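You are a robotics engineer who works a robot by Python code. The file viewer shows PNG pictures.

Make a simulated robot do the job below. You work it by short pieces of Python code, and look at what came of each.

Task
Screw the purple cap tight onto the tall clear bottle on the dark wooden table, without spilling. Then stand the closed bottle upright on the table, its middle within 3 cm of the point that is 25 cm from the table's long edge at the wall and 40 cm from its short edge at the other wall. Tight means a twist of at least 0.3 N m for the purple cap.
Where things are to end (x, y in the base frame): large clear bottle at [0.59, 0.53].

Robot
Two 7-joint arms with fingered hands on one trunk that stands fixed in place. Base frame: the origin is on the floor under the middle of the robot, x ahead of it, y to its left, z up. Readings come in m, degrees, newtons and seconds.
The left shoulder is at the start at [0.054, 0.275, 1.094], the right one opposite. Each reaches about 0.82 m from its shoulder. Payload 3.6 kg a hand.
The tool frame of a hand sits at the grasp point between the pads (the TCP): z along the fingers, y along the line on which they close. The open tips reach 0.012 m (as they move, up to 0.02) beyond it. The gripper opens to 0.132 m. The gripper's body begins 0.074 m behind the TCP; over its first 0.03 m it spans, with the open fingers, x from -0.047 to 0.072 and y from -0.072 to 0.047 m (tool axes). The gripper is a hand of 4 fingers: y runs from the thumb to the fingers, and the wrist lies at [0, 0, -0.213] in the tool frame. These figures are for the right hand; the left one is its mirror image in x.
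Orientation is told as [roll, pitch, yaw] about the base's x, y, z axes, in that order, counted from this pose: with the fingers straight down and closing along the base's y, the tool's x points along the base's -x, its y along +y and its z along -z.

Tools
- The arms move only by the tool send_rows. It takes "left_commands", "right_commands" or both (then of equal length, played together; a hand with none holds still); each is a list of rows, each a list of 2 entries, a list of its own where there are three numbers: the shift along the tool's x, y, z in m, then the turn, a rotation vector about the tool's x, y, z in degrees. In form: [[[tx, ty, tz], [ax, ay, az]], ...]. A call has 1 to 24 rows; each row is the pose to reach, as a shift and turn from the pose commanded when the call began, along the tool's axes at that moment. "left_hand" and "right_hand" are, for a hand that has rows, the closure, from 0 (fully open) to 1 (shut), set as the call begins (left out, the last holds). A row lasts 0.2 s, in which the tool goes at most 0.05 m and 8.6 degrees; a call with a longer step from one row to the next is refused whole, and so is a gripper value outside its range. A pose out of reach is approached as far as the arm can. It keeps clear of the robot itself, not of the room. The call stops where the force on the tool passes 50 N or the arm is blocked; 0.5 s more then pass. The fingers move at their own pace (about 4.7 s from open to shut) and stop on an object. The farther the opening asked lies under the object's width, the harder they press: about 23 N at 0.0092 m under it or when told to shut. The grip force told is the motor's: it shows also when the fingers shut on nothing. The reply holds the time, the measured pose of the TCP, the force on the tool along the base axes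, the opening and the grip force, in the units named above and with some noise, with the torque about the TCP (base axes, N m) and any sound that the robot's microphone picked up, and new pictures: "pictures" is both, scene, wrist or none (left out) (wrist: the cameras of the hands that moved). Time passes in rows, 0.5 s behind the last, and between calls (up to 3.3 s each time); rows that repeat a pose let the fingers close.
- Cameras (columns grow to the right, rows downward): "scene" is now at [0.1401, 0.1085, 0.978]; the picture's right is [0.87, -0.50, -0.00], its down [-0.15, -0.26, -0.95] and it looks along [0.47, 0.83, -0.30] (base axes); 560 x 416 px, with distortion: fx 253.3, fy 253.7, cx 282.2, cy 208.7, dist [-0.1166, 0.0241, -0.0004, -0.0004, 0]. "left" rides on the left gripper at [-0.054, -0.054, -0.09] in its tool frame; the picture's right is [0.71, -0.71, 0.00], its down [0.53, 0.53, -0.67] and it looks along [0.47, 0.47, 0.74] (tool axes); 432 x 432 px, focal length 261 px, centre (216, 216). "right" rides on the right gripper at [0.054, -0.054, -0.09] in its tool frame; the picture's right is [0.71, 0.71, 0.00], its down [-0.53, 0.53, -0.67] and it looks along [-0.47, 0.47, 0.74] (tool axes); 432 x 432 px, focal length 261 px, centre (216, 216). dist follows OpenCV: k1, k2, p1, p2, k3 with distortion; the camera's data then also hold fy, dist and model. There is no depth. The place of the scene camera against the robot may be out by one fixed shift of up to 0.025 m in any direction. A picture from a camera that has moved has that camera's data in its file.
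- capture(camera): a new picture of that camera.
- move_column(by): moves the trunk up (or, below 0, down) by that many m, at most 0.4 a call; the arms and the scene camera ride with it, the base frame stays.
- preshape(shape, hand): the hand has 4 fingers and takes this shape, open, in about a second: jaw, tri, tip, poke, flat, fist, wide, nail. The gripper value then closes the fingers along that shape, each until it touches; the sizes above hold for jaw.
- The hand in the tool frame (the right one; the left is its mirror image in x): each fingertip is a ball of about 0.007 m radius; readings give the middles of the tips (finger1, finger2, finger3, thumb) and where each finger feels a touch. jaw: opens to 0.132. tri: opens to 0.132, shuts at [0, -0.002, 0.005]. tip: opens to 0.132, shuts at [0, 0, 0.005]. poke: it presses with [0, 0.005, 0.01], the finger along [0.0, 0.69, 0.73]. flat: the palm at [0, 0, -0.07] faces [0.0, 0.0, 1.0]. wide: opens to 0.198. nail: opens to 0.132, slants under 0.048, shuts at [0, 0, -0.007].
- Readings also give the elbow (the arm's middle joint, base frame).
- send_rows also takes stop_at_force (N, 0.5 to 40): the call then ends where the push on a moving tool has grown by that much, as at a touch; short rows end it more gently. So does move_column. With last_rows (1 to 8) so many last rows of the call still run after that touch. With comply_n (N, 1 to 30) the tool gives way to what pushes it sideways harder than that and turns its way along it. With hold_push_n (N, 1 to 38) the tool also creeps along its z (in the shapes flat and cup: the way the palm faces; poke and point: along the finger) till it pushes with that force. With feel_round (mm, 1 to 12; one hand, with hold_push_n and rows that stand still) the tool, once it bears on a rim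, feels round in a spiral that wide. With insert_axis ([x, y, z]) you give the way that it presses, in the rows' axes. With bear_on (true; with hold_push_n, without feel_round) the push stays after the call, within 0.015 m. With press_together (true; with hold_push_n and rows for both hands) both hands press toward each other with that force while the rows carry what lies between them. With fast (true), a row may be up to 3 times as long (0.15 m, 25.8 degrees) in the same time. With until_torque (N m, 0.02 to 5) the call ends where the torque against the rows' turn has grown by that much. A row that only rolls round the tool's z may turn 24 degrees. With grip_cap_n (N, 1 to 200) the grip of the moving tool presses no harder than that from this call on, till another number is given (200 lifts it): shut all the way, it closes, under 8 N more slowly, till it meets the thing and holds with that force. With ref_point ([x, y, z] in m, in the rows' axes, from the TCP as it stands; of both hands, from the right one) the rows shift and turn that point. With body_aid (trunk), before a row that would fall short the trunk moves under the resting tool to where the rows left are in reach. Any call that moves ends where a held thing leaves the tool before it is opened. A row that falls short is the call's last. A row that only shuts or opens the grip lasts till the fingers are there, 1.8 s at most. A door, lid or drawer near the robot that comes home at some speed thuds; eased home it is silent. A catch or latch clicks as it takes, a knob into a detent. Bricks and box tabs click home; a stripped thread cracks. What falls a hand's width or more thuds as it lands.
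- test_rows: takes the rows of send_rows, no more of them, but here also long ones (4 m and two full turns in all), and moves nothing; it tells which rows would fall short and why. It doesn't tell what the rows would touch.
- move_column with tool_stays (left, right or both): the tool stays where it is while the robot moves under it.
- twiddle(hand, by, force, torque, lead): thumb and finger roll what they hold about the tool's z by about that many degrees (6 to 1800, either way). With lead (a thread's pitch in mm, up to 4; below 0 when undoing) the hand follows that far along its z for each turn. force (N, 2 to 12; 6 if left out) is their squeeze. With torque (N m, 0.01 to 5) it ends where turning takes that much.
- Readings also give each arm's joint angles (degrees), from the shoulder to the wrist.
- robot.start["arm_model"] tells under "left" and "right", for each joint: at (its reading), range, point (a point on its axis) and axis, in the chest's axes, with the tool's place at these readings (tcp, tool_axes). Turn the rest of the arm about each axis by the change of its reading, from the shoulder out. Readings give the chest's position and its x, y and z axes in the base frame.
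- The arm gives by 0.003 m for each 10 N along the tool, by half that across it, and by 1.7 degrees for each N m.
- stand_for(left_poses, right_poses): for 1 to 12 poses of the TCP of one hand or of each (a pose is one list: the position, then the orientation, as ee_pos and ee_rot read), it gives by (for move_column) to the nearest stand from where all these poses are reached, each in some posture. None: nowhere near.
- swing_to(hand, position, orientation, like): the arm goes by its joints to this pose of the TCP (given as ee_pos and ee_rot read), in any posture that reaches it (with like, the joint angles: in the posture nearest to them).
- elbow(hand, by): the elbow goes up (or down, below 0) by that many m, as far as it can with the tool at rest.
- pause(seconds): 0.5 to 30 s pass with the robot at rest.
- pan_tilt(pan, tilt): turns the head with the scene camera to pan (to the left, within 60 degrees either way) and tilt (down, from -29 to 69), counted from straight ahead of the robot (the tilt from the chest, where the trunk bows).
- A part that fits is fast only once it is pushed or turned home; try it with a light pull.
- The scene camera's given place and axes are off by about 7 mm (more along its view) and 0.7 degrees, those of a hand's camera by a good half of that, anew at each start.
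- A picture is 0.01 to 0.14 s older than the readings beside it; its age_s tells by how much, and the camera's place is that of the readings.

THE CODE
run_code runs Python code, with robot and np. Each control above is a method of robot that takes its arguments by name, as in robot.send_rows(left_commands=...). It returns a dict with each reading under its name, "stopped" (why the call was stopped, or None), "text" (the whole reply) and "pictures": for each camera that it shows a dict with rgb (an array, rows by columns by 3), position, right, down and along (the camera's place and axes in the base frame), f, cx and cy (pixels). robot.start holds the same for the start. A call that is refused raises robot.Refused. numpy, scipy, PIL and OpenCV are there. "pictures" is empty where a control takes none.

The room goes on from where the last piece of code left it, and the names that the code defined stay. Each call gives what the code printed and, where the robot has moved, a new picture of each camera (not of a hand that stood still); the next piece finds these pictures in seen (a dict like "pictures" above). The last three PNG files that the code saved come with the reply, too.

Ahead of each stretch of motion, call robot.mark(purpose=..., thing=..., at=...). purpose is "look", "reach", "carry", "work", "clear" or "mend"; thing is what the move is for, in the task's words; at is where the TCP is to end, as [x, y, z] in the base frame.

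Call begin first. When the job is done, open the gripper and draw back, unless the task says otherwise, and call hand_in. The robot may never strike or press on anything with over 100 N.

Request:
begin()

```text
The code runs in /workdir/runs/start0.
time: 0.0
left_ee_pos: [0.4567, 0.2827, 1.1332]
left_ee_rot: [0.0, -0.1, 0.0]
left_contact_force: [0.3, 0.6, -0.3]
left_moment: [0.0, -0.03, 0.0]
left_opening: 0.132
left_grasp_force: 0.0
left_shape: jaw
left_fingertips: [[-0.0723, 0.0003, 0.0053], [0.0004, 0.0728, 0.0048], [0.0737, -0.0012, 0.0053], [0.0001, -0.0735, 0.0045]]
left_joint angles: [105.8, 66.5, -61.6, 86.9, -68.6, 115.2, -39.3]
left_elbow: [0.2691, 0.4626, 1.2182]
right_ee_pos: [0.2891, 0.0336, 1.1531]
right_ee_rot: [-0.1, 0.0, 0.1]
right_contact_force: [-0.5, -0.1, -0.2]
right_moment: [0.0, 0.0, 0.0]
right_opening: 0.132
right_grasp_force: 0.1
right_shape: jaw
right_fingertips: [[0.0722, 0.0003, 0.0047], [-0.0001, 0.0715, 0.0047], [-0.0714, -0.0004, 0.0048], [-0.0006, -0.0729, 0.0051]]
right_joint angles: [117.5, 19.8, -45.6, 88.2, 115.1, -115.2, 15.4]
right_elbow: [0.3289, -0.2177, 1.2338]
trunk travel left (down, up): [-0.348, 0.328]
chest position: [0.0141, 0.0009, 1.0697]
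chest axes: [[0.9979, 0.0004, -0.0647], [-0.0004, 1.0, 0.0], [0.0647, 0.0001, 0.9979]]
head pan, tilt: [60.2, 17.4]
at 0 s; pictures: scene, right, left
```

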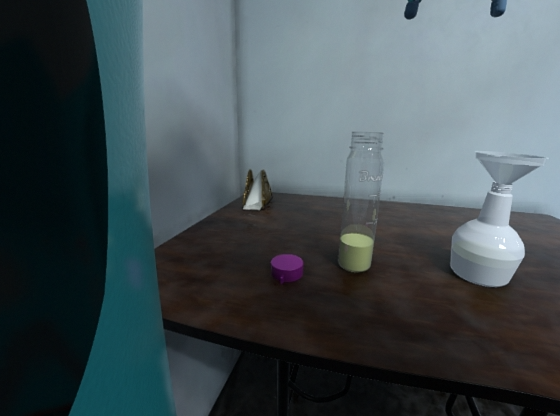

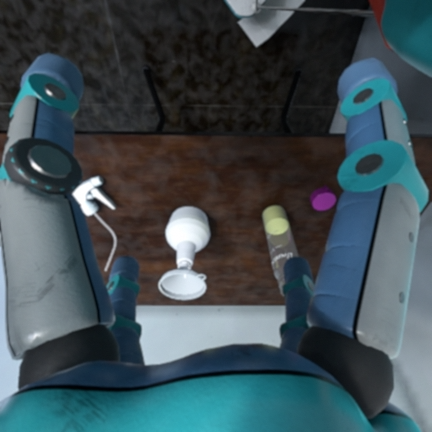

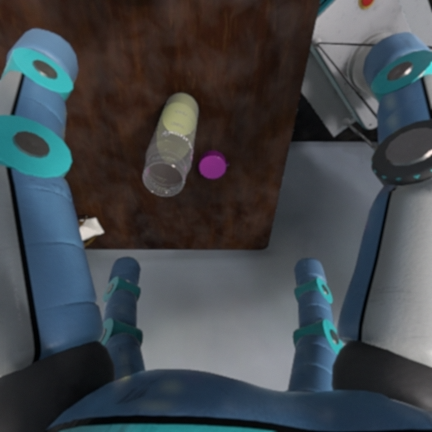

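```python
import numpy as np, cv2
from PIL import Image
s=robot.start
print(s.keys())
for k,v in s['pictures'].items():
    print(k,{a:(b if a!='rgb' else b.shape) for a,b in v.items()})
print(s['arm_model'])
for k,v in s['pictures'].items():
    Image.fromarray(v['rgb']).resize((v['rgb'].shape[1]*2+v['rgb'].shape[1]//2,v['rgb'].shape[0]*2+v['rgb'].shape[0]//2),Image.LANCZOS).save(f'{k}0.png')
```

```text
dict_keys(['stopped', 'text', 'time', 'left_ee_pos', 'left_ee_rot', 'left_contact_force', 'left_moment', 'left_opening', 'left_grasp_force', 'left_shape', 'left_fingertips', 'left_joint angles', 'left_elbow', 'right_ee_pos', 'right_ee_rot', 'right_contact_force', 'right_moment', 'right_opening', 'right_grasp_force', 'right_shape', 'right_fingertips', 'right_joint angles', 'right_elbow', 'trunk travel left (down, up)', 'chest position', 'chest axes', 'head pan, tilt', 'pictures', 'arm_model'])
scene {'position': array([0.1401, 0.1085, 0.978 ]), 'right': array([ 8.676e-01, -4.973e-01, -8.000e-04]), 'down': array([-0.1497, -0.2597, -0.954 ]), 'along': array([ 0.4742,  0.8278, -0.2997]), 'f': 253.3, 'cx': 282.2, 'cy': 208.7, 'fy': 253.7, 'dist': array([-0.1166,  0.0241, -0.0004, -0.0004,  0.    ]), 'model': 'radial', 'age_s': 0.038, 'rgb': (416, 560, 3)}
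right {'position': array([ 0.2355, -0.0197,  1.2426]), 'right': array([-7.069e-01,  7.073e-01,  2.000e-04]), 'down': array([0.5262, 0.5258, 0.6684]), 'along': array([ 0.4726,  0.4726, -0.7439]), 'f': 260.7, 'cx': 216.0, 'cy': 216.0, 'age_s': 0.042, 'rgb': (432, 432, 3)}
left {'position': array([0.5097, 0.2287, 1.2239]), 'right': array([-7.072e-01, -7.070e-01, -3.000e-04]), 'down': array([-0.5259,  0.5258,  0.6685]), 'along': array([-0.4725,  0.4729, -0.7437]), 'f': 260.7, 'cx': 216.0, 'cy': 216.0, 'age_s': 0.043, 'rgb': (432, 432, 3)}
{'left': {'at': [105.85, 66.5, -61.62, 86.89, -68.56, 115.22, -39.34], 'range': [[-66.0, 170.0], [-23.0, 147.0], [-147.0, 147.0], [2.0, 144.0], [-164.0, 164.0], [-115.0, 115.0], [-172.0, 172.0]], 'point': [[0.0189, 0.2145, 0.0015], [0.0382, 0.275, 0.0259], [0.0969, 0.3379, 0.0629], [0.2487, 0.4631, 0.162], [0.3164, 0.4193, 0.2154], [0.4231, 0.2824, 0.306], [0.4267, 0.2824, 0.2511]], 'axis': [[0.0003, -0.9553, -0.2956], [-0.2739, -0.2843, 0.9188], [-0.6269, -0.6717, -0.3948], [0.5876, -0.0749, -0.8057], [-0.5449, 0.6995, -0.4625], [0.7716, 0.6341, 0.0501], [-0.0648, 0.0001, 0.9979]], 'slides': [False, False, False, False, False, False, False], 'tcp': [0.4369, 0.2823, 0.0935], 'tool_axes': [[-0.9979, -0.0003, -0.0648], [-0.0003, 1.0, -0.0001], [0.0648, -0.0001, -0.9979]]}, 'right': {'at': [117.53, 19.76, -45.6, 88.23, 115.11, -115.21, 15.42], 'range': [[-66.0, 170.0], [-23.0, 147.0], [-147.0, 147.0], [2.0, 144.0], [-164.0, 164.0], [-115.0, 115.0], [-172.0, 172.0]], 'point': [[0.0189, -0.2146, 0.0014], [0.0367, -0.274, 0.0295], [0.1196, -0.2652, 0.0722], [0.3044, -0.2194, 0.1831], [0.3057, -0.1371, 0.2338], [0.2533, 0.0337, 0.314], [0.2568, 0.0337, 0.2591]], 'axis': [[-0.0003, -0.9554, 0.2955], [0.463, -0.262, -0.8467], [0.8854, 0.0936, 0.4552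], [-0.3588, -0.4848, 0.7976], [-0.2679, 0.8721, 0.4095], [0.9619, 0.2662, 0.0625], [0.0648, 0.0001, -0.9979]], 'slides': [False, False, False, False, False, False, False], 'tcp': [0.2671, 0.0337, 0.1015], 'tool_axes': [[-0.9979, -0.0004, -0.0648], [-0.0004, 1.0, 0.0001], [0.0648, 0.0001, -0.9979]]}}
at 0 s; pictures: scene0.png, right0.png, left0.png
```

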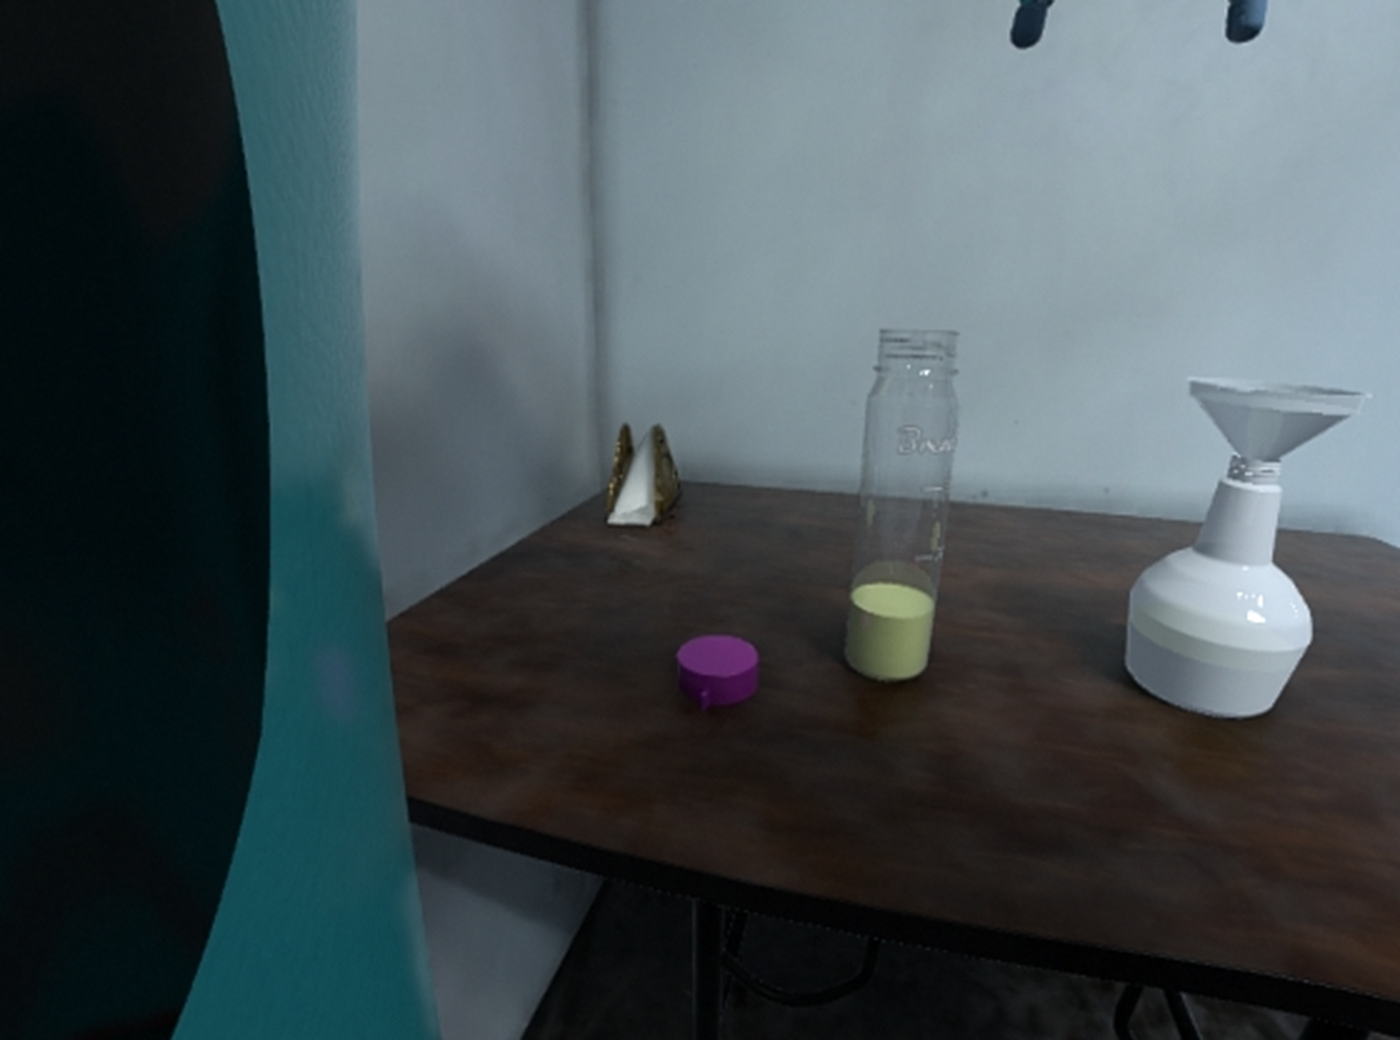

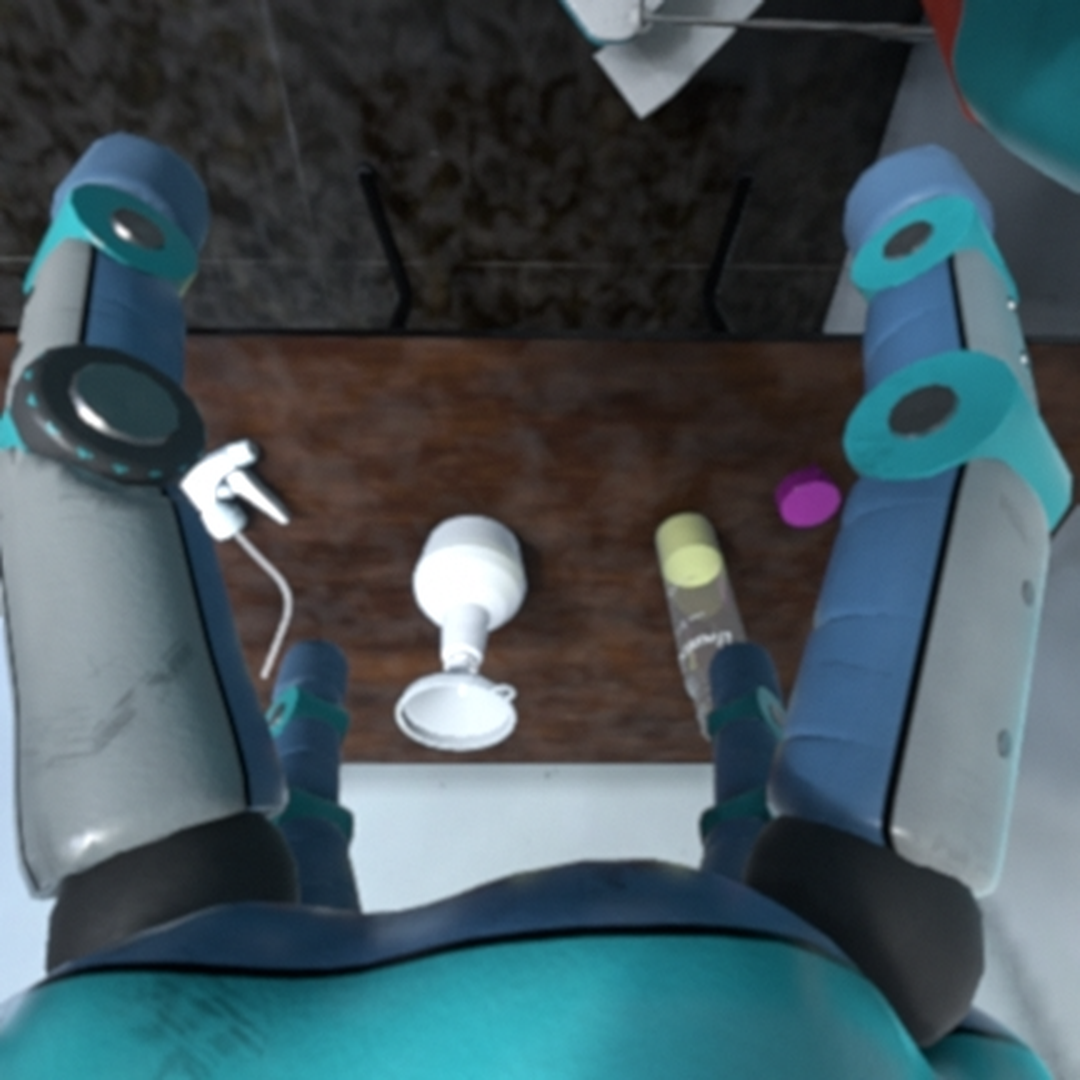

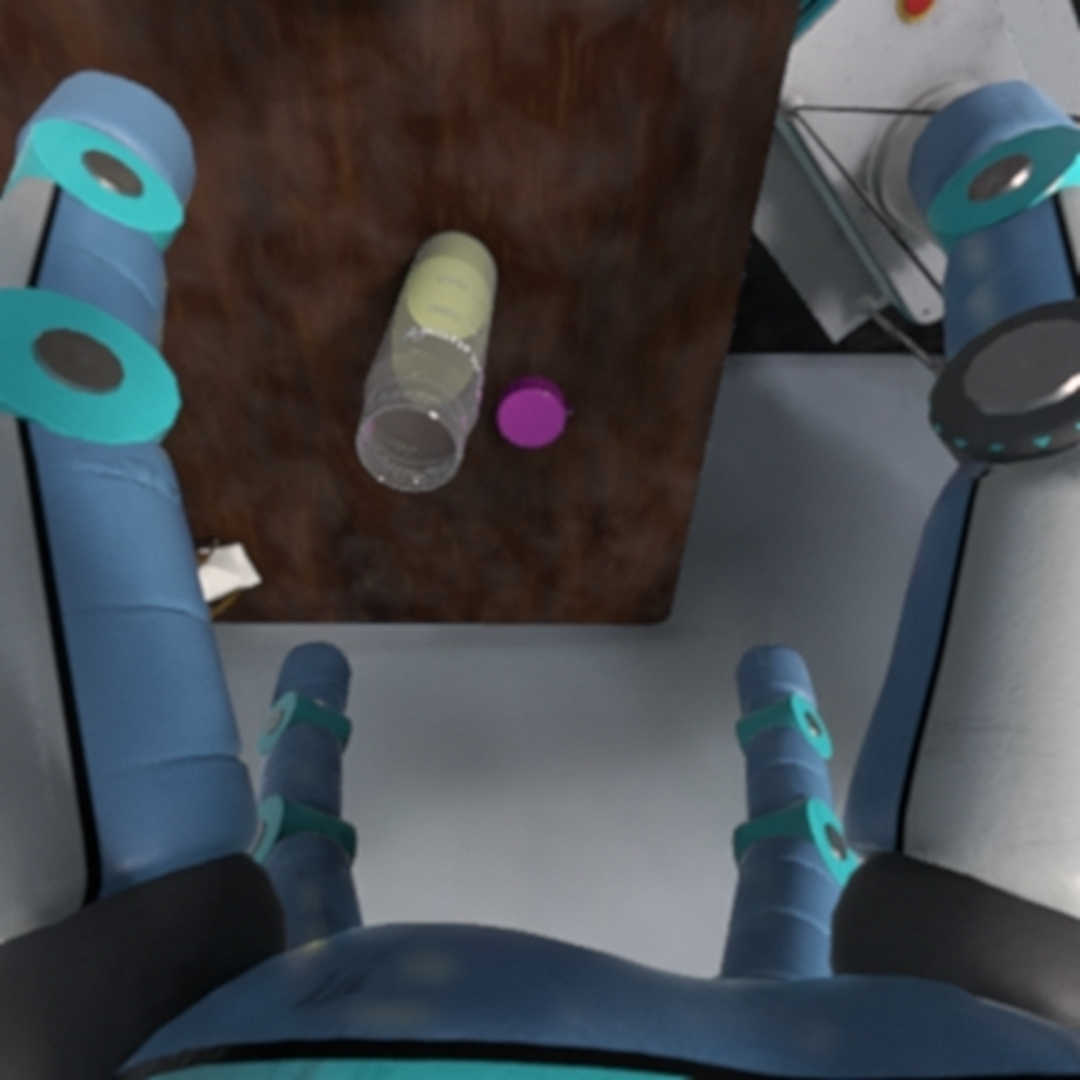

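```python
from scipy.spatial.transform import Rotation as Rot
from scipy.optimize import least_squares
np.set_printoptions(precision=4,suppress=True,linewidth=160)
def cap(c,n=4):
    ps=[robot.capture(camera=c) for _ in range(n)]
    p=dict(ps[-1]['pictures'][c])
    p['rgb']=np.mean([q['pictures'][c]['rgb'].astype(float) for q in ps],0).round().astype(np.uint8)
    for k in ('position','right','down','along'):
        p[k]=np.mean([q['pictures'][c][k] for q in ps],0)
    return p
def ray(p,u,v):
    fy=p.get('fy',p['f'])
    if 'dist' in p:
        K=np.array([[p['f'],0,p['cx']],[0,fy,p['cy']],[0,0,1]])
        x,y=cv2.undistortPointsIter(np.array([[[u,v]]],float),K,np.array(p['dist']),None,None,(3,100,1e-9))[0,0]
    else: x,y=(u-p['cx'])/p['f'],(v-p['cy'])/fy
    d=x*p['right']+y*p['down']+p['along']
    return np.array(p['position']),d/np.linalg.norm(d)
def proj(p,X):
    X=np.atleast_2d(X)-p['position']
    x=X@p['right']/(X@p['along']);y=X@p['down']/(X@p['along'])
    if 'dist' in p:
        k1,k2,p1,p2,k3=p['dist'];r2=x*x+y*y;g=1+k1*r2+k2*r2**2+k3*r2**3
        x,y=x*g+2*p1*x*y+p2*(r2+2*x*x),y*g+p1*(r2+2*y*y)+2*p2*x*y
    return np.c_[x*p['f']+p['cx'],y*p.get('fy',p['f'])+p['cy']]
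def tri(rs):
    A=sum(np.eye(3)-np.outer(d,d) for o,d in rs);b=sum((np.eye(3)-np.outer(d,d))@o for o,d in rs)
    X=np.linalg.solve(A,b)
    return X,[np.linalg.norm(np.cross(X-o,d)) for o,d in rs]
def onz(p,u,v,z):
    o,d=ray(p,u,v);return o+d*(z-o[2])/d[2]
def crop(p,box,sc,name,curves=(),gain=1.0,grid=10):
    # continuous coordinates: pixel i covers [i,i+1)
    x0,y0,x1,y1=box
    im=Image.fromarray(np.clip(p['rgb']*float(gain),0,255).astype(np.uint8)).crop(box).resize(((x1-x0)*sc,(y1-y0)*sc),Image.BICUBIC)
    a=np.array(im).copy()
    for x in range(-(-x0//grid)*grid,x1,grid):
        cv2.line(a,((x-x0)*sc,0),((x-x0)*sc,8),(255,255,0),1);cv2.putText(a,str(x),((x-x0)*sc-12,22),0,0.4,(255,255,0),1)
    for y in range(-(-y0//grid)*grid,y1,grid):
        cv2.line(a,(0,(y-y0)*sc),(8,(y-y0)*sc),(255,255,0),1);cv2.putText(a,str(y),(10,(y-y0)*sc+4),0,0.4,(255,255,0),1)
    for C in curves:
        for u,v in proj(p,C):
            if abs(u)<3000 and abs(v)<3000: cv2.circle(a,(int(round((u-x0)*sc)),int(round((v-y0)*sc))),1,(0,255,0),-1)
    Image.fromarray(a).save(name)
def circ(c,r,n=48):
    t=np.linspace(0,2*np.pi,n,endpoint=False);return np.c_[c[0]+r*np.cos(t),c[1]+r*np.sin(t),np.full(n,c[2])]
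S0,L0,R0=cap('scene'),cap('left'),cap('right')
crop(S0,(255,120,405,295),6,'a.png',gain=1.3)
crop(L0,(130,80,250,210),8,'b.png',gain=1.3)
crop(R0,(245,175,355,305),8,'c.png',gain=1.2)
print(robot.capture(camera='scene')['text'])
```

```text
taken
at 0 s; pictures: a.png, b.png, c.png
```

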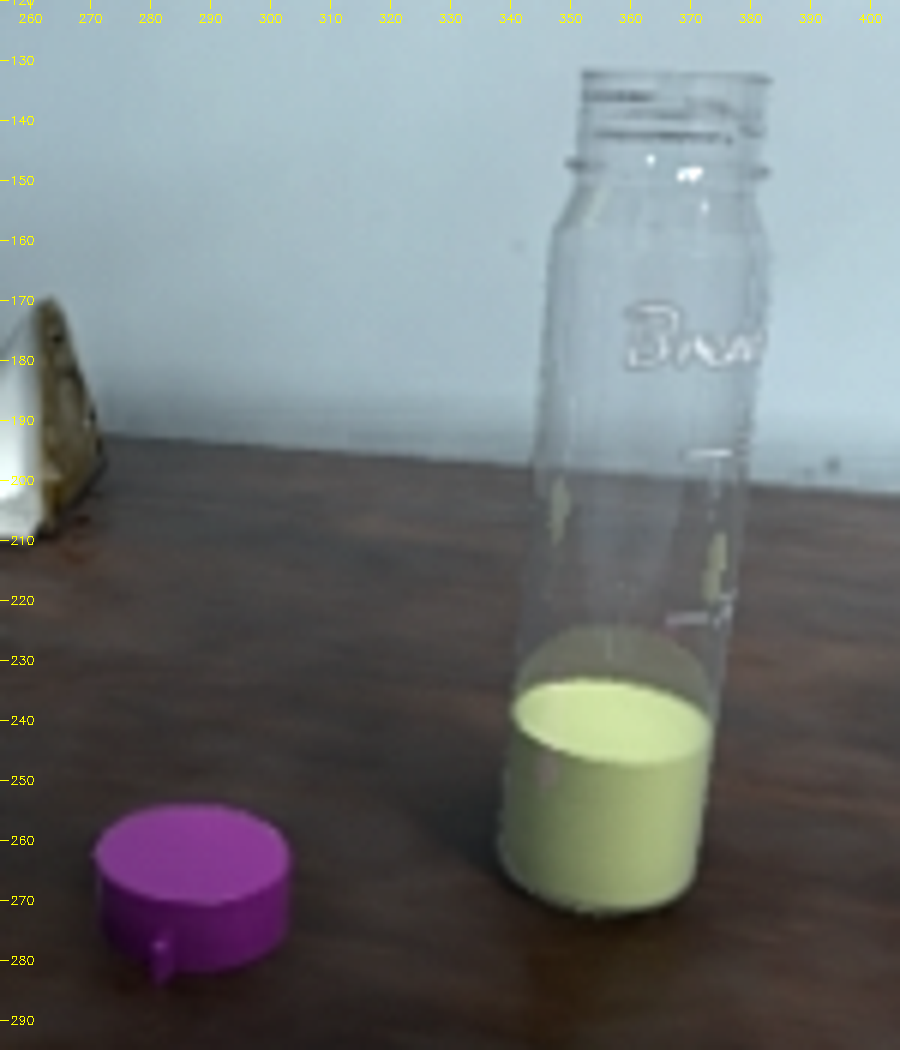

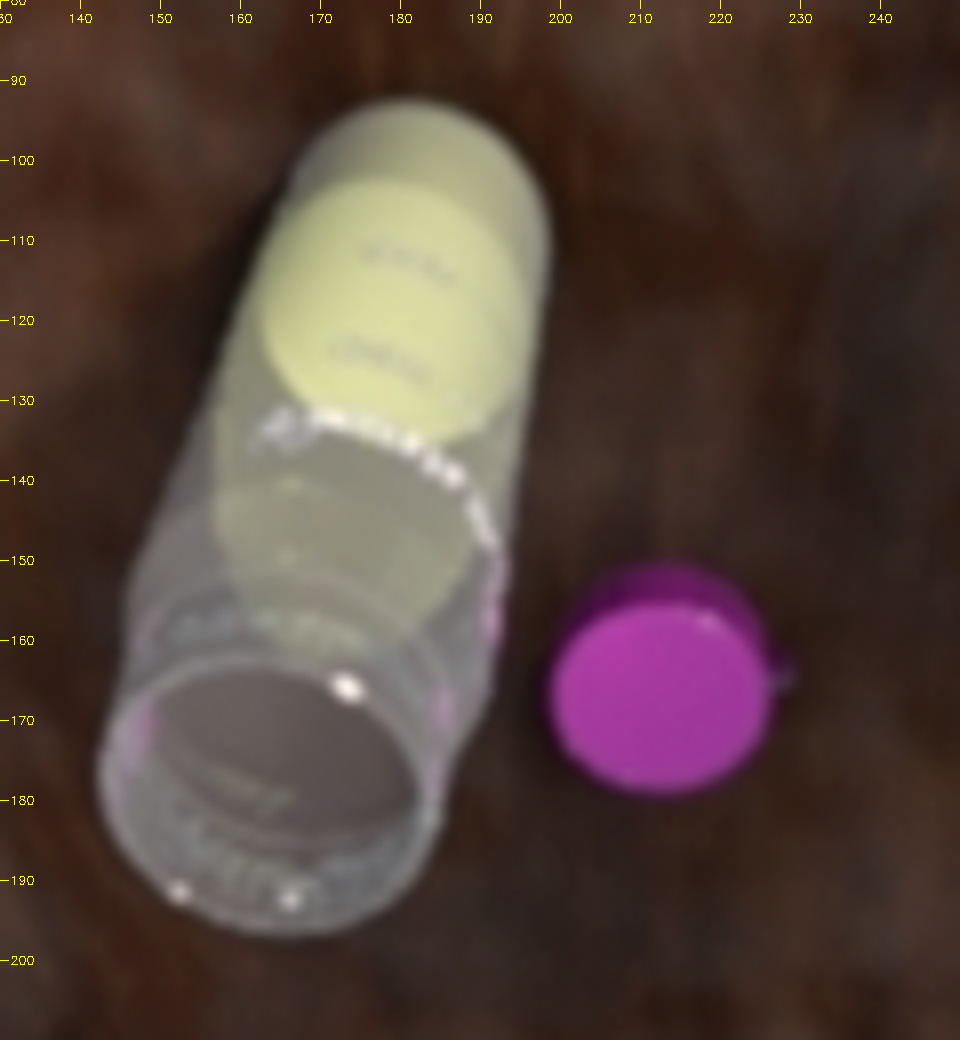

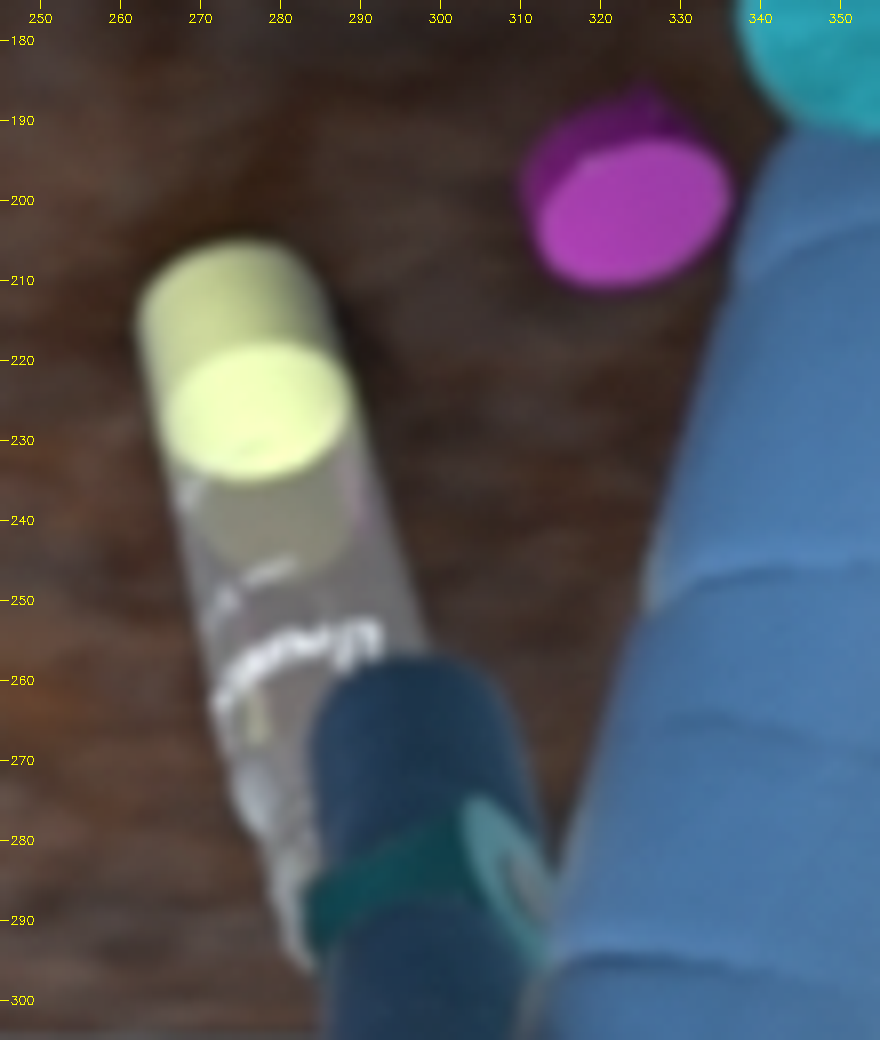

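```python
pts={'captop':[(S0,287.1,262.0),(L0,212.6,167.2),(R0,324.3,201.7)],
     'liq':[(S0,356.8,240.0),(L0,179.4,118.7),(R0,277.0,226.3)]}
for k,v in pts.items():
    rs=[ray(*a) for a in v]
    print(k,'all',tri(rs),'LR',tri(rs[1:]),'SL',tri(rs[:2]),sep='\n  ')
print('mouth',tri([ray(S0,367.6,132.6),ray(L0,163.5,179.3)]))
for z in (0.96,0.97,0.98,0.99,1.0): print(z,onz(L0,163.5,179.3,z))
for z in (0.75,0.76,0.77,0.78):
  print(z)
  print(' L corner near',onz(L0,268,249.5,z),'far-left edge',onz(L0,90,249,z),'near edge',onz(L0,319,4,z))
  print(' R near',onz(R0,80,133.5,z),onz(R0,340,137,z),'wall',onz(R0,140,305,z),onz(R0,280,305,z))
print('funnel',tri([ray(S0,511,155.5),ray(R0,182.5,284)]))
```

```text
captop
  all
  (array([0.3251, 0.4223, 0.7758]), [np.float64(0.004112753800478944), np.float64(0.004765765387725853), np.float64(0.0006651515887899622)])
  LR
  (array([0.3239, 0.4238, 0.7766]), [np.float64(0.002708943948257221), np.float64(0.0027089439482569596)])
  SL
  (array([0.325 , 0.4225, 0.776 ]), [np.float64(0.004438659799174393), np.float64(0.004438659799174605)])
liq
  all
  (array([0.437 , 0.3834, 0.8038]), [np.float64(0.004728105921795005), np.float64(0.004397213750703885), np.float64(0.0007691821890315849)])
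  LR
  (array([0.4359, 0.3866, 0.8024]), [np.float64(0.0019397446324292437), np.float64(0.0019397446324291613)])
  SL
  (array([0.4374, 0.3834, 0.804 ]), [np.float64(0.004544609615115556), np.float64(0.004544609615115747)])
mouth (array([0.4385, 0.3821, 0.9784]), [np.float64(0.005275376869577448), np.float64(0.00527537686957757)])
0.96 [0.429  0.3992 0.96  ]
0.97 [0.4321 0.3927 0.97  ]
0.98 [0.4352 0.3863 0.98  ]
0.99 [0.4382 0.3798 0.99  ]
1.0 [0.4413 0.3734 1.    ]
0.75
 L corner near [0.019  0.5164 0.75  ] far-left edge [0.3678 0.8624 0.75  ] near edge [0.3903 0.1426 0.75  ]
 R near [ 0.5834 -0.0521  0.75  ] [0.2235 0.3185 0.75  ] wall [1.0553 0.4062 0.75  ] [0.6928 0.7691 0.75  ]
0.76
 L corner near [0.0294 0.5104 0.76  ] far-left edge [0.3708 0.849  0.76  ] near edge [0.3929 0.1444 0.76  ]
 R near [ 0.5763 -0.0514  0.76  ] [0.2237 0.3116 0.76  ] wall [1.0386 0.3975 0.76  ] [0.6835 0.7531 0.76  ]
0.77
 L corner near [0.0397 0.5043 0.77  ] far-left edge [0.3738 0.8357 0.77  ] near edge [0.3954 0.1462 0.77  ]
 R near [ 0.5693 -0.0507  0.77  ] [0.224  0.3047 0.77  ] wall [1.022  0.3889 0.77  ] [0.6742 0.7371 0.77  ]
0.78
 L corner near [0.0501 0.4982 0.78  ] far-left edge [0.3768 0.8223 0.78  ] near edge [0.3979 0.148  0.78  ]
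 R near [ 0.5622 -0.0501  0.78  ] [0.2242 0.2979 0.78  ] wall [1.0053 0.3802 0.78  ] [0.6649 0.7211 0.78  ]
funnel (array([0.5894, 0.239 , 0.9538]), [np.float64(0.0034291760170115063), np.float64(0.0034291760170114586)])
at 0 s; pictures: none, as the robot has not moved
```

```python
R00=np.diag([-1.,1,-1])
def rpy2R(a): return Rot.from_euler('xyz',a,degrees=True).as_matrix()@R00
def R2rpy(R): return Rot.from_matrix(R@R00.T).as_euler('xyz',degrees=True)
def Rz(a): return Rot.from_euler('z',a,degrees=True).as_matrix()
def sideR(az,roll,down=0):
    a=np.radians(az);d=np.radians(down)
    z=np.array([np.cos(a)*np.cos(d),np.sin(a)*np.cos(d),-np.sin(d)]);y=np.array([-np.sin(a),np.cos(a),0]);x=np.cross(y,z)
    return np.c_[x,y,z]@Rz(roll)
def P(p,R): return [float(v) for v in list(p)+list(R2rpy(R))]
def sf(**k):
    try:
        r=robot.stand_for(**k);return r['text']
    except robot.Refused as e: return 'refused '+str(e)
for z in (0.85,0.87,0.89):
  for az in (50,60,70):
    print(z,az,sf(right_poses=[P([0.437,0.384,z],sideR(az,45))]))
for p in ([0.325,0.423,0.77],[0.437,0.384,1.01],[0.59,0.53,0.97],[0.59,0.53,0.99],[0.58,0.525,0.97],[0.57,0.52,0.97]):
    print(p,sf(left_poses=[P(p,rpy2R([0,0,0]))]))
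```

```text
0.85 50 by: None
0.85 60 by: None
0.85 70 by: None
0.87 50 by: None
0.87 60 by: None
0.87 70 by: None
0.89 50 by: None
0.89 60 by: None
0.89 70 by: None
[0.325, 0.423, 0.77] by: 0.0
[0.437, 0.384, 1.01] by: 0.0
[0.59, 0.53, 0.97] by: None
[0.59, 0.53, 0.99] by: None
[0.58, 0.525, 0.97] by: None
[0.57, 0.52, 0.97] by: None
at 0 s; pictures: scene
```

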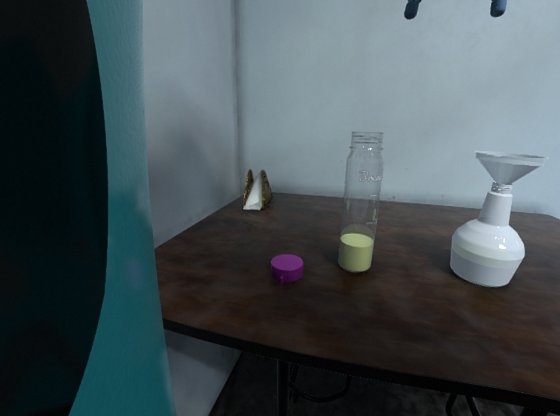

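```python
AM=s['arm_model']
def chest_of(r): return np.array(r['chest position']),np.array(r['chest axes']).T
CH0=chest_of(s)
def rod(ax,a):
    K=np.array([[0,-ax[2],ax[1]],[ax[2],0,-ax[0]],[-ax[1],ax[0],0]]);return np.eye(3)+np.sin(a)*K+(1-np.cos(a))*K@K
_M={h:(np.array(m['point']),np.array(m['axis'])/np.linalg.norm(m['axis'],axis=1)[:,None],np.array(m['at']),np.array(m['tcp']),np.array(m['tool_axes']).T,np.array(m['range'])) for h,m in AM.items()}
def fk(h,q,ch=None):
    ch=ch or CH0
    pt,ax,at,tcp,ta,rg=_M[h]
    R=ch[1].copy();t=ch[0].copy();ps=[]
    for i in range(7):
        ps.append(R@pt[i]+t)
        Ri=rod(ax[i],np.radians(q[i]-at[i]));t=t+R@(pt[i]-Ri@pt[i]);R=R@Ri
    return R@tcp+t,R@ta,np.array(ps)
def ik(h,p,R,q0,ch=None,w=2e-5,margin=0):
    rg=_M[h][5];q0=np.clip(np.array(q0,float),rg[:,0]+margin+.01,rg[:,1]-margin-.01)
    def f(q):
        a,B,_=fk(h,q,ch);return np.r_[a-p,0.3*Rot.from_matrix(B@R.T).as_rotvec(),w*(q-q0)]
    r=least_squares(f,q0,bounds=(rg[:,0]+margin,rg[:,1]-margin))
    return r.x,np.linalg.norm(r.fun[:3]),np.degrees(np.linalg.norm(r.fun[3:6])/0.3)
for h in('left','right'):
    print(fk(h,s[h+'_joint angles']))
    q=np.array(s[h+'_joint angles']);
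    for e in (2,10,20,30,40):
        q[3]=e;ps=fk(h,q)[2];print(e,np.linalg.norm(ps[5]-ps[1]))
for az in (60,):
  for z,dn in ((0.87,0),(0.87,15),(0.92,10)):
    for back in (0,0.02,0.04,0.06,0.08,0.10,0.13):
        p=np.array([0.437,0.384,z])-back*np.array([np.cos(np.radians(az)),np.sin(np.radians(az)),0])
        print(z,dn,back,p,sf(right_poses=[P(p,sideR(az,45,dn))]),ik('right',p,sideR(az,45,dn),[70,0,-45,30,90,-10,0])[1:])
```

```text
(array([0.4562, 0.2835, 1.1345]), array([[-1.    , -0.0017,  0.0002],
       [-0.0017,  1.    , -0.0002],
       [-0.0002, -0.0001, -1.    ]]), array([[0.033 , 0.2154, 1.07  ],
       [0.0538, 0.2759, 1.0931],
       [0.1147, 0.3389, 1.1261],
       [0.2726, 0.4642, 1.2151],
       [0.3437, 0.4204, 1.264 ],
       [0.4561, 0.2836, 1.3474],
       [0.4562, 0.2836, 1.2924]]))
2 0.6009817981397665
10 0.6028625242540488
20 0.6010896228806516
30 0.5947490358540445
40 0.5838893144734594
(array([0.2876, 0.0346, 1.1538]), array([[-1.    ,  0.0001, -0.0004],
       [ 0.0001,  1.    ,  0.0007],
       [ 0.0004,  0.0008, -1.    ]]), array([[ 0.0331, -0.2137,  1.0699],
       [ 0.0527, -0.2731,  1.0968],
       [ 0.1382, -0.2643,  1.134 ],
       [ 0.3299, -0.2186,  1.2326],
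       [ 0.3346, -0.1363,  1.2832],
       [ 0.2876,  0.0345,  1.3667],
       [ 0.2876,  0.0345,  1.3117]]))
2 0.6010132064926734
10 0.6028925095905457
20 0.6011181122141799
30 0.5947762377160817
40 0.5839152971839019
0.87 0 0 [0.437 0.384 0.87 ] by: None (np.float64(0.008551862226923513), np.float64(0.4882305962522084))
0.87 0 0.02 [0.427  0.3667 0.87  ] by: None (np.float64(7.645090977591575e-05), np.float64(0.015580863406478466))
0.87 0 0.04 [0.417  0.3494 0.87  ] by: None (np.float64(7.699442339687335e-05), np.float64(0.015986608344429547))
0.87 0 0.06 [0.407 0.332 0.87 ] by: None (np.float64(4.4546142951682064e-05), np.float64(0.011237718296863458))
0.87 0 0.08 [0.397  0.3147 0.87  ] by: -0.1 (np.float64(1.7706799165335754e-05), np.float64(0.006348065516908675))
0.87 0 0.1 [0.387  0.2974 0.87  ] by: -0.1 (np.float64(1.2697746881667641e-05), np.float64(0.0038368810276651955))
0.87 0 0.13 [0.372  0.2714 0.87  ] by: 0.0 (np.float64(1.2885876566050507e-05), np.float64(0.003618915830965544))
0.87 15 0 [0.437 0.384 0.87 ] by: None (np.float64(0.000131929390960184), np.float64(0.009529023493040162))
0.87 15 0.02 [0.427  0.3667 0.87  ] by: None (np.float64(1.0521401168399926e-05), np.float64(0.004387993885664501))
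0.87 15 0.04 [0.417  0.3494 0.87  ] by: None (np.float64(1.0635851430465087e-05), np.float64(0.0036190420807521288))
0.87 15 0.06 [0.407 0.332 0.87 ] by: None (np.float64(1.1044661283805758e-05), np.float64(0.0033646606634421257))
0.87 15 0.08 [0.397  0.3147 0.87  ] by: -0.1 (np.float64(1.1441912679867892e-05), np.float64(0.003198265040482807))
0.87 15 0.1 [0.387  0.2974 0.87  ] by: -0.1 (np.float64(1.1820455864198817e-05), np.float64(0.003086468038351463))
0.87 15 0.13 [0.372  0.2714 0.87  ] by: 0.0 (np.float64(1.2377459575888684e-05), np.float64(0.0029818122548826045))
0.92 10 0 [0.437 0.384 0.92 ] by: None (np.float64(2.2465256905039328e-05), np.float64(0.005992071344693221))
0.92 10 0.02 [0.427  0.3667 0.92  ] by: None (np.float64(1.0065628000313216e-05), np.float64(0.0040290140683729705))
0.92 10 0.04 [0.417  0.3494 0.92  ] by: None (np.float64(1.053056316608532e-05), np.float64(0.003526080380261626))
0.92 10 0.06 [0.407 0.332 0.92 ] by: None (np.float64(1.0980639040398316e-05), np.float64(0.003300745655747442))
0.92 10 0.08 [0.397  0.3147 0.92  ] by: -0.1 (np.float64(1.140655427973501e-05), np.float64(0.0031501615890541343))
0.92 10 0.1 [0.387  0.2974 0.92  ] by: 0.0 (np.float64(1.181319062497909e-05), np.float64(0.0030471166577075515))
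0.92 10 0.13 [0.372  0.2714 0.92  ] by: 0.0 (np.float64(1.2405219822180463e-05), np.float64(0.0029518017059272953))
at 0 s; pictures: scene
```

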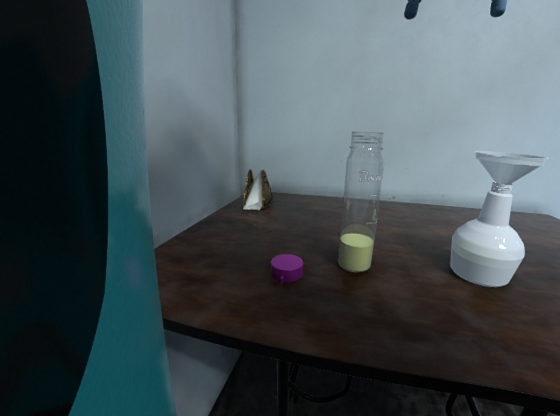

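```python
def rel(p0,R0_,p,R):
    return [[float(v) for v in R0_.T@(np.array(p)-p0)],[float(v) for v in np.degrees(Rot.from_matrix(R0_.T@R).as_rotvec())]]
def pose(r,h): return np.array(r[h+'_ee_pos']),rpy2R(r[h+'_ee_rot'])
cur={h:pose(s,h) for h in('left','right')}
def test(h,wps):
    try: return robot.test_rows(**{h+'_commands':[rel(*cur[h],p,R) for p,R in wps]})['text']
    except robot.Refused as e: return 'refused '+str(e)
B=np.array([0.437,0.384,0])
for az in (60,70,80):
  for roll in (45,135,-45,-135):
    R=sideR(az,roll,0);p=B+[0,0,0.89]
    print(az,roll,round(np.degrees(Rot.from_matrix(cur['right'][1].T@R).magnitude())),'cam',R@[0.054,-0.054,-0.09],test('right',[(p-0.15*R[:,2],R),(p-0.08*R[:,2],R),(p-0.04*R[:,2],R),(p,R)]))
```

```text
60 45 91 cam [-0.045  -0.0779 -0.0764] right hand would fall short: row 3, 4 (row 3: the arm would meet the robot's body; short by 0.04 m and 0.0 degrees; no clear posture reaches the last pose from here; with body_aid the robot looks for a place from which the rows are in reach)
right fingertips at the last pose, as now bent (base frame): [[0.394, 0.414, 0.841], [0.394, 0.414, 0.943], [0.482, 0.363, 0.942], [0.483, 0.363, 0.84]]
60 135 112 cam [-0.1111 -0.0398 -0.    ] right hand would fall short: row 2, 3, 4 (row 2: the arm would meet the robot's body; short by 0.012 m and 0.0 degrees; no clear posture reaches the last pose from here; with body_aid the robot looks for a place from which the rows are in reach)
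right fingertips at the last pose, as now bent (base frame): [[0.394, 0.414, 0.943], [0.482, 0.363, 0.942], [0.482, 0.363, 0.841], [0.394, 0.415, 0.84]]
60 -45 129 cam [ 0.0211 -0.1161  0.    ] right hand would fall short: row 2, 3, 4 (row 2: the arm would meet the robot's body; short by 0.044 m and 0.0 degrees; no clear posture reaches the last pose from here; with body_aid the robot looks for a place from which the rows are in reach)
right fingertips at the last pose, as now bent (base frame): [[0.482, 0.363, 0.841], [0.394, 0.414, 0.841], [0.394, 0.414, 0.943], [0.483, 0.363, 0.943]]
60 -135 170 cam [-0.045  -0.0779  0.0764] right hand would fall short: row 3, 4 (row 3: the arm would meet the robot's body; short by 0.041 m and 0.0 degrees; no clear posture reaches the last pose from here; with body_aid the robot looks for a place from which the rows are in reach)
right fingertips at the last pose, as now bent (base frame): [[0.482, 0.363, 0.942], [0.482, 0.363, 0.841], [0.394, 0.414, 0.841], [0.394, 0.415, 0.943]]
70 45 93 cam [-0.0308 -0.0846 -0.0764] right hand would fall short: row 3, 4 (row 3: the arm would meet the robot's body; short by 0.02 m and 0.0 degrees; no clear posture reaches the last pose from here; with body_aid the robot looks for a place from which the rows are in reach)
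right fingertips at the last pose, as now bent (base frame): [[0.39, 0.407, 0.841], [0.39, 0.407, 0.943], [0.485, 0.372, 0.942], [0.486, 0.372, 0.84]]
70 135 107 cam [-0.1025 -0.0585 -0.    ] right hand would fall short: row 2, 3, 4 (row 2: the arm would meet the robot's body; short by 0.012 m and 0.0 degrees; no clear posture reaches the last pose from here; with body_aid the robot looks for a place from which the rows are in reach)
right fingertips at the last pose, as now bent (base frame): [[0.39, 0.407, 0.943], [0.485, 0.372, 0.943], [0.485, 0.372, 0.841], [0.389, 0.407, 0.84]]
70 -45 135 cam [ 0.041  -0.1107  0.    ] right hand would fall short: row 3, 4 (row 3: the arm would meet the robot's body; short by 0.039 m and 0.0 degrees; no clear posture reaches the last pose from here; with body_aid the robot looks for a place from which the rows are in reach)
right fingertips at the last pose, as now bent (base frame): [[0.485, 0.372, 0.841], [0.39, 0.407, 0.841], [0.39, 0.407, 0.943], [0.486, 0.371, 0.943]]
70 -135 163 cam [-0.0308 -0.0846  0.0764] right hand would fall short: row 3, 4 (row 3: the arm would meet the robot's body; short by 0.028 m and 0.0 degrees; no clear posture reaches the last pose from here; with body_aid the robot looks for a place from which the rows are in reach)
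right fingertips at the last pose, as now bent (base frame): [[0.485, 0.372, 0.942], [0.485, 0.372, 0.841], [0.39, 0.407, 0.841], [0.389, 0.407, 0.943]]
80 45 95 cam [-0.0156 -0.0886 -0.0764] right hand would fall short: row 3, 4 (row 3: the arm would meet the robot's body; short by 0.02 m and 0.0 degrees; no clear posture reaches the last pose from here; with body_aid the robot looks for a place from which the rows are in reach)
right fingertips at the last pose, as now bent (base frame): [[0.387, 0.398, 0.841], [0.387, 0.398, 0.943], [0.487, 0.38, 0.943], [0.488, 0.38, 0.84]]
80 135 102 cam [-0.0908 -0.0754 -0.    ] right hand would fall short: row 3, 4 (row 3: the arm would meet the robot's body; short by 0.015 m and 0.0 degrees; no clear posture reaches the last pose from here; with body_aid the robot looks for a place from which the rows are in reach)
right fingertips at the last pose, as now bent (base frame): [[0.387, 0.398, 0.943], [0.487, 0.38, 0.943], [0.487, 0.381, 0.841], [0.386, 0.399, 0.84]]
80 -45 142 cam [ 0.0596 -0.1019  0.    ] right hand would fall short: row 3, 4 (row 3: the arm would meet the robot's body; short by 0.017 m and 0.0 degrees; no clear posture reaches the last pose from here; with body_aid the robot looks for a place from which the rows are in reach)
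right fingertips at the last pose, as now bent (base frame): [[0.487, 0.381, 0.841], [0.387, 0.398, 0.841], [0.387, 0.398, 0.943], [0.488, 0.38, 0.943]]
80 -135 156 cam [-0.0156 -0.0886  0.0764] right hand would fall short: row 3, 4 (row 3: the arm would meet the robot's body; short by 0.015 m and 0.0 degrees; no clear posture reaches the last pose from here; with body_aid the robot looks for a place from which the rows are in reach)
right fingertips at the last pose, as now bent (base frame): [[0.487, 0.38, 0.943], [0.487, 0.381, 0.841], [0.387, 0.398, 0.841], [0.386, 0.398, 0.943]]
at 0 s; pictures: scene
```

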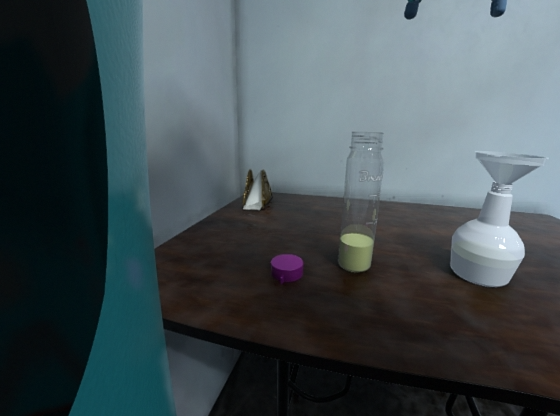

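```python
def short(t): 
    t=t.split('\n')[0]; return t.replace('with body_aid the robot looks for a place from which the rows are in reach','').replace('hand would fall short','')
for az in (75,80,85,90,100):
  for roll in (45,135,-135):
    R=sideR(az,roll,0)
    print(az,roll,[sf(right_poses=[P(B+[0,0,z],R)]) for z in (0.87,1.0,1.1)])
for az in (70,80,90):
  for z in (0.94,0.99,1.04):
    R=sideR(az,135,0);p=B+[0,0,z]
    print(az,z,short(test('right',[(p-0.18*R[:,2],R),(p-0.08*R[:,2],R),(p-0.04*R[:,2],R),(p,R)])))
```

```text
75 45 ['by: None', 'by: None', 'by: None']
75 135 ['by: None', 'by: None', 'by: None']
75 -135 ['by: None', 'by: None', 'by: None']
80 45 ['by: None', 'by: None', 'by: None']
80 135 ['by: None', 'by: None', 'by: None']
80 -135 ['by: None', 'by: None', 'by: None']
85 45 ['by: None', 'by: None', 'by: None']
85 135 ['by: None', 'by: None', 'by: None']
85 -135 ['by: None', 'by: None', 'by: None']
90 45 ['by: None', 'by: None', 'by: None']
90 135 ['by: None', 'by: None', 'by: None']
90 -135 ['by: None', 'by: None', 'by: None']
100 45 ['by: None', 'by: None', 'by: None']
100 135 ['by: None', 'by: None', 'by: None']
100 -135 ['by: None', 'by: None', 'by: None']
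70 0.94 right : row 3, 4 (row 3: the arm would meet the robot's body; short by 0.031 m and 0.0 degrees; no clear posture reaches the last pose from here; )
70 0.99 right : row 3, 4 (row 3: the arm would meet the robot's body; short by 0.019 m and 0.0 degrees; no clear posture reaches the last pose from here; )
70 1.04 right : row 3, 4 (row 3: the arm would meet the robot's body; short by 0.01 m and 0.0 degrees; no clear posture reaches the last pose from here; )
80 0.94 right : row 3, 4 (row 3: the arm would meet the robot's body; short by 0.006 m and 0.0 degrees; no clear posture reaches the last pose from here; )
80 0.99 right : row 3, 4 (row 3: the arm would meet the robot's body; short by 0.006 m and 0.0 degrees; no clear posture reaches the last pose from here; )
80 1.04 right : row 3, 4 (row 3: the arm would meet the robot's body; short by 0.008 m and 0.0 degrees; no clear posture reaches the last pose from here; )
90 0.94 right : row 3, 4 (row 3: the arm would meet the robot's body; short by 0.031 m and 0.0 degrees; no clear posture reaches the last pose from here; )
90 0.99 right : row 3, 4 (row 3: the arm would meet the robot's body; short by 0.019 m and 0.0 degrees; no clear posture reaches the last pose from here; )
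90 1.04 right : row 3, 4 (row 3: the arm would meet the robot's body; short by 0.01 m and 0.0 degrees; no clear posture reaches the last pose from here; )
at 0 s; pictures: scene
```

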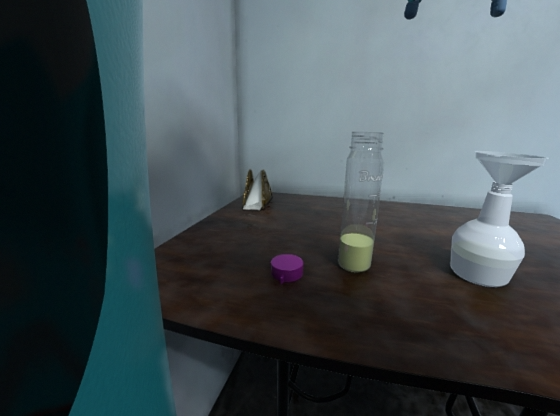

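```python
G=np.array([0.59,0.53,0])
u=(G-[0.054,0.276,0]);u/=np.linalg.norm(u)
def leanR(lean,yaw,u=u):
    return Rot.from_rotvec(np.radians(lean)*np.cross([0,0,-1],u)).as_matrix()@rpy2R([0,0,yaw])
for lean in (0,5,10,15,20):
  for z in (0.90,0.98):
    p=G+[0,0,z]
    print(lean,z,sf(left_poses=[P(p,leanR(lean,0))]),short(test('left',[(p,leanR(lean,0))])))
for b in ([0.42,0.32],[0.41,0.30],[0.42,0.29],[0.40,0.28]):
  for az in (70,78):
    for roll in (45,135,-45):
      R=sideR(az,roll,0);p=np.array(b+[0.88])
      print(b,az,roll,sf(right_poses=[P(p,R)]),short(test('right',[(p-0.1*R[:,2],R),(p,R)])))
```

```text
0 0.9 by: None every row is in reach
0 0.98 by: None every row is in reach
5 0.9 by: -0.1 every row is in reach
5 0.98 by: None every row is in reach
10 0.9 by: 0.0 every row is in reach
10 0.98 by: 0.0 every row is in reach
15 0.9 by: 0.0 every row is in reach
15 0.98 by: 0.0 every row is in reach
20 0.9 by: 0.0 every row is in reach
20 0.98 by: 0.0 every row is in reach
[0.42, 0.32] 70 45 by: -0.2 every row is in reach
[0.42, 0.32] 70 135 by: None right : row 2 (row 2: the arm would meet the robot's body; short by 0.043 m and 0.0 degrees; another posture of the arm reaches the last pose; )
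[0.42, 0.32] 70 -45 by: -0.2 right : row 2 (row 2: the arm would meet the robot's body; short by 0.01 m and 0.0 degrees; another posture of the arm reaches the last pose; )
[0.42, 0.32] 78 45 by: -0.2 every row is in reach
[0.42, 0.32] 78 135 by: -0.2 every row is in reach
[0.42, 0.32] 78 -45 by: -0.2 every row is in reach
[0.41, 0.3] 70 45 by: -0.1 every row is in reach
[0.41, 0.3] 70 135 by: None every row is in reach
[0.41, 0.3] 70 -45 by: -0.1 every row is in reach
[0.41, 0.3] 78 45 by: -0.1 every row is in reach
[0.41, 0.3] 78 135 by: -0.1 every row is in reach
[0.41, 0.3] 78 -45 by: -0.1 every row is in reach
[0.42, 0.29] 70 45 by: -0.1 every row is in reach
[0.42, 0.29] 70 135 by: -0.1 every row is in reach
[0.42, 0.29] 70 -45 by: -0.1 every row is in reach
[0.42, 0.29] 78 45 by: -0.1 every row is in reach
[0.42, 0.29] 78 135 by: -0.1 every row is in reach
[0.42, 0.29] 78 -45 by: -0.1 every row is in reach
[0.4, 0.28] 70 45 by: -0.1 every row is in reach
[0.4, 0.28] 70 135 by: -0.1 every row is in reach
[0.4, 0.28] 70 -45 by: -0.1 every row is in reach
[0.4, 0.28] 78 45 by: -0.1 every row is in reach
[0.4, 0.28] 78 135 by: -0.1 every row is in reach
[0.4, 0.28] 78 -45 by: -0.1 every row is in reach
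at 0 s; pictures: scene
```

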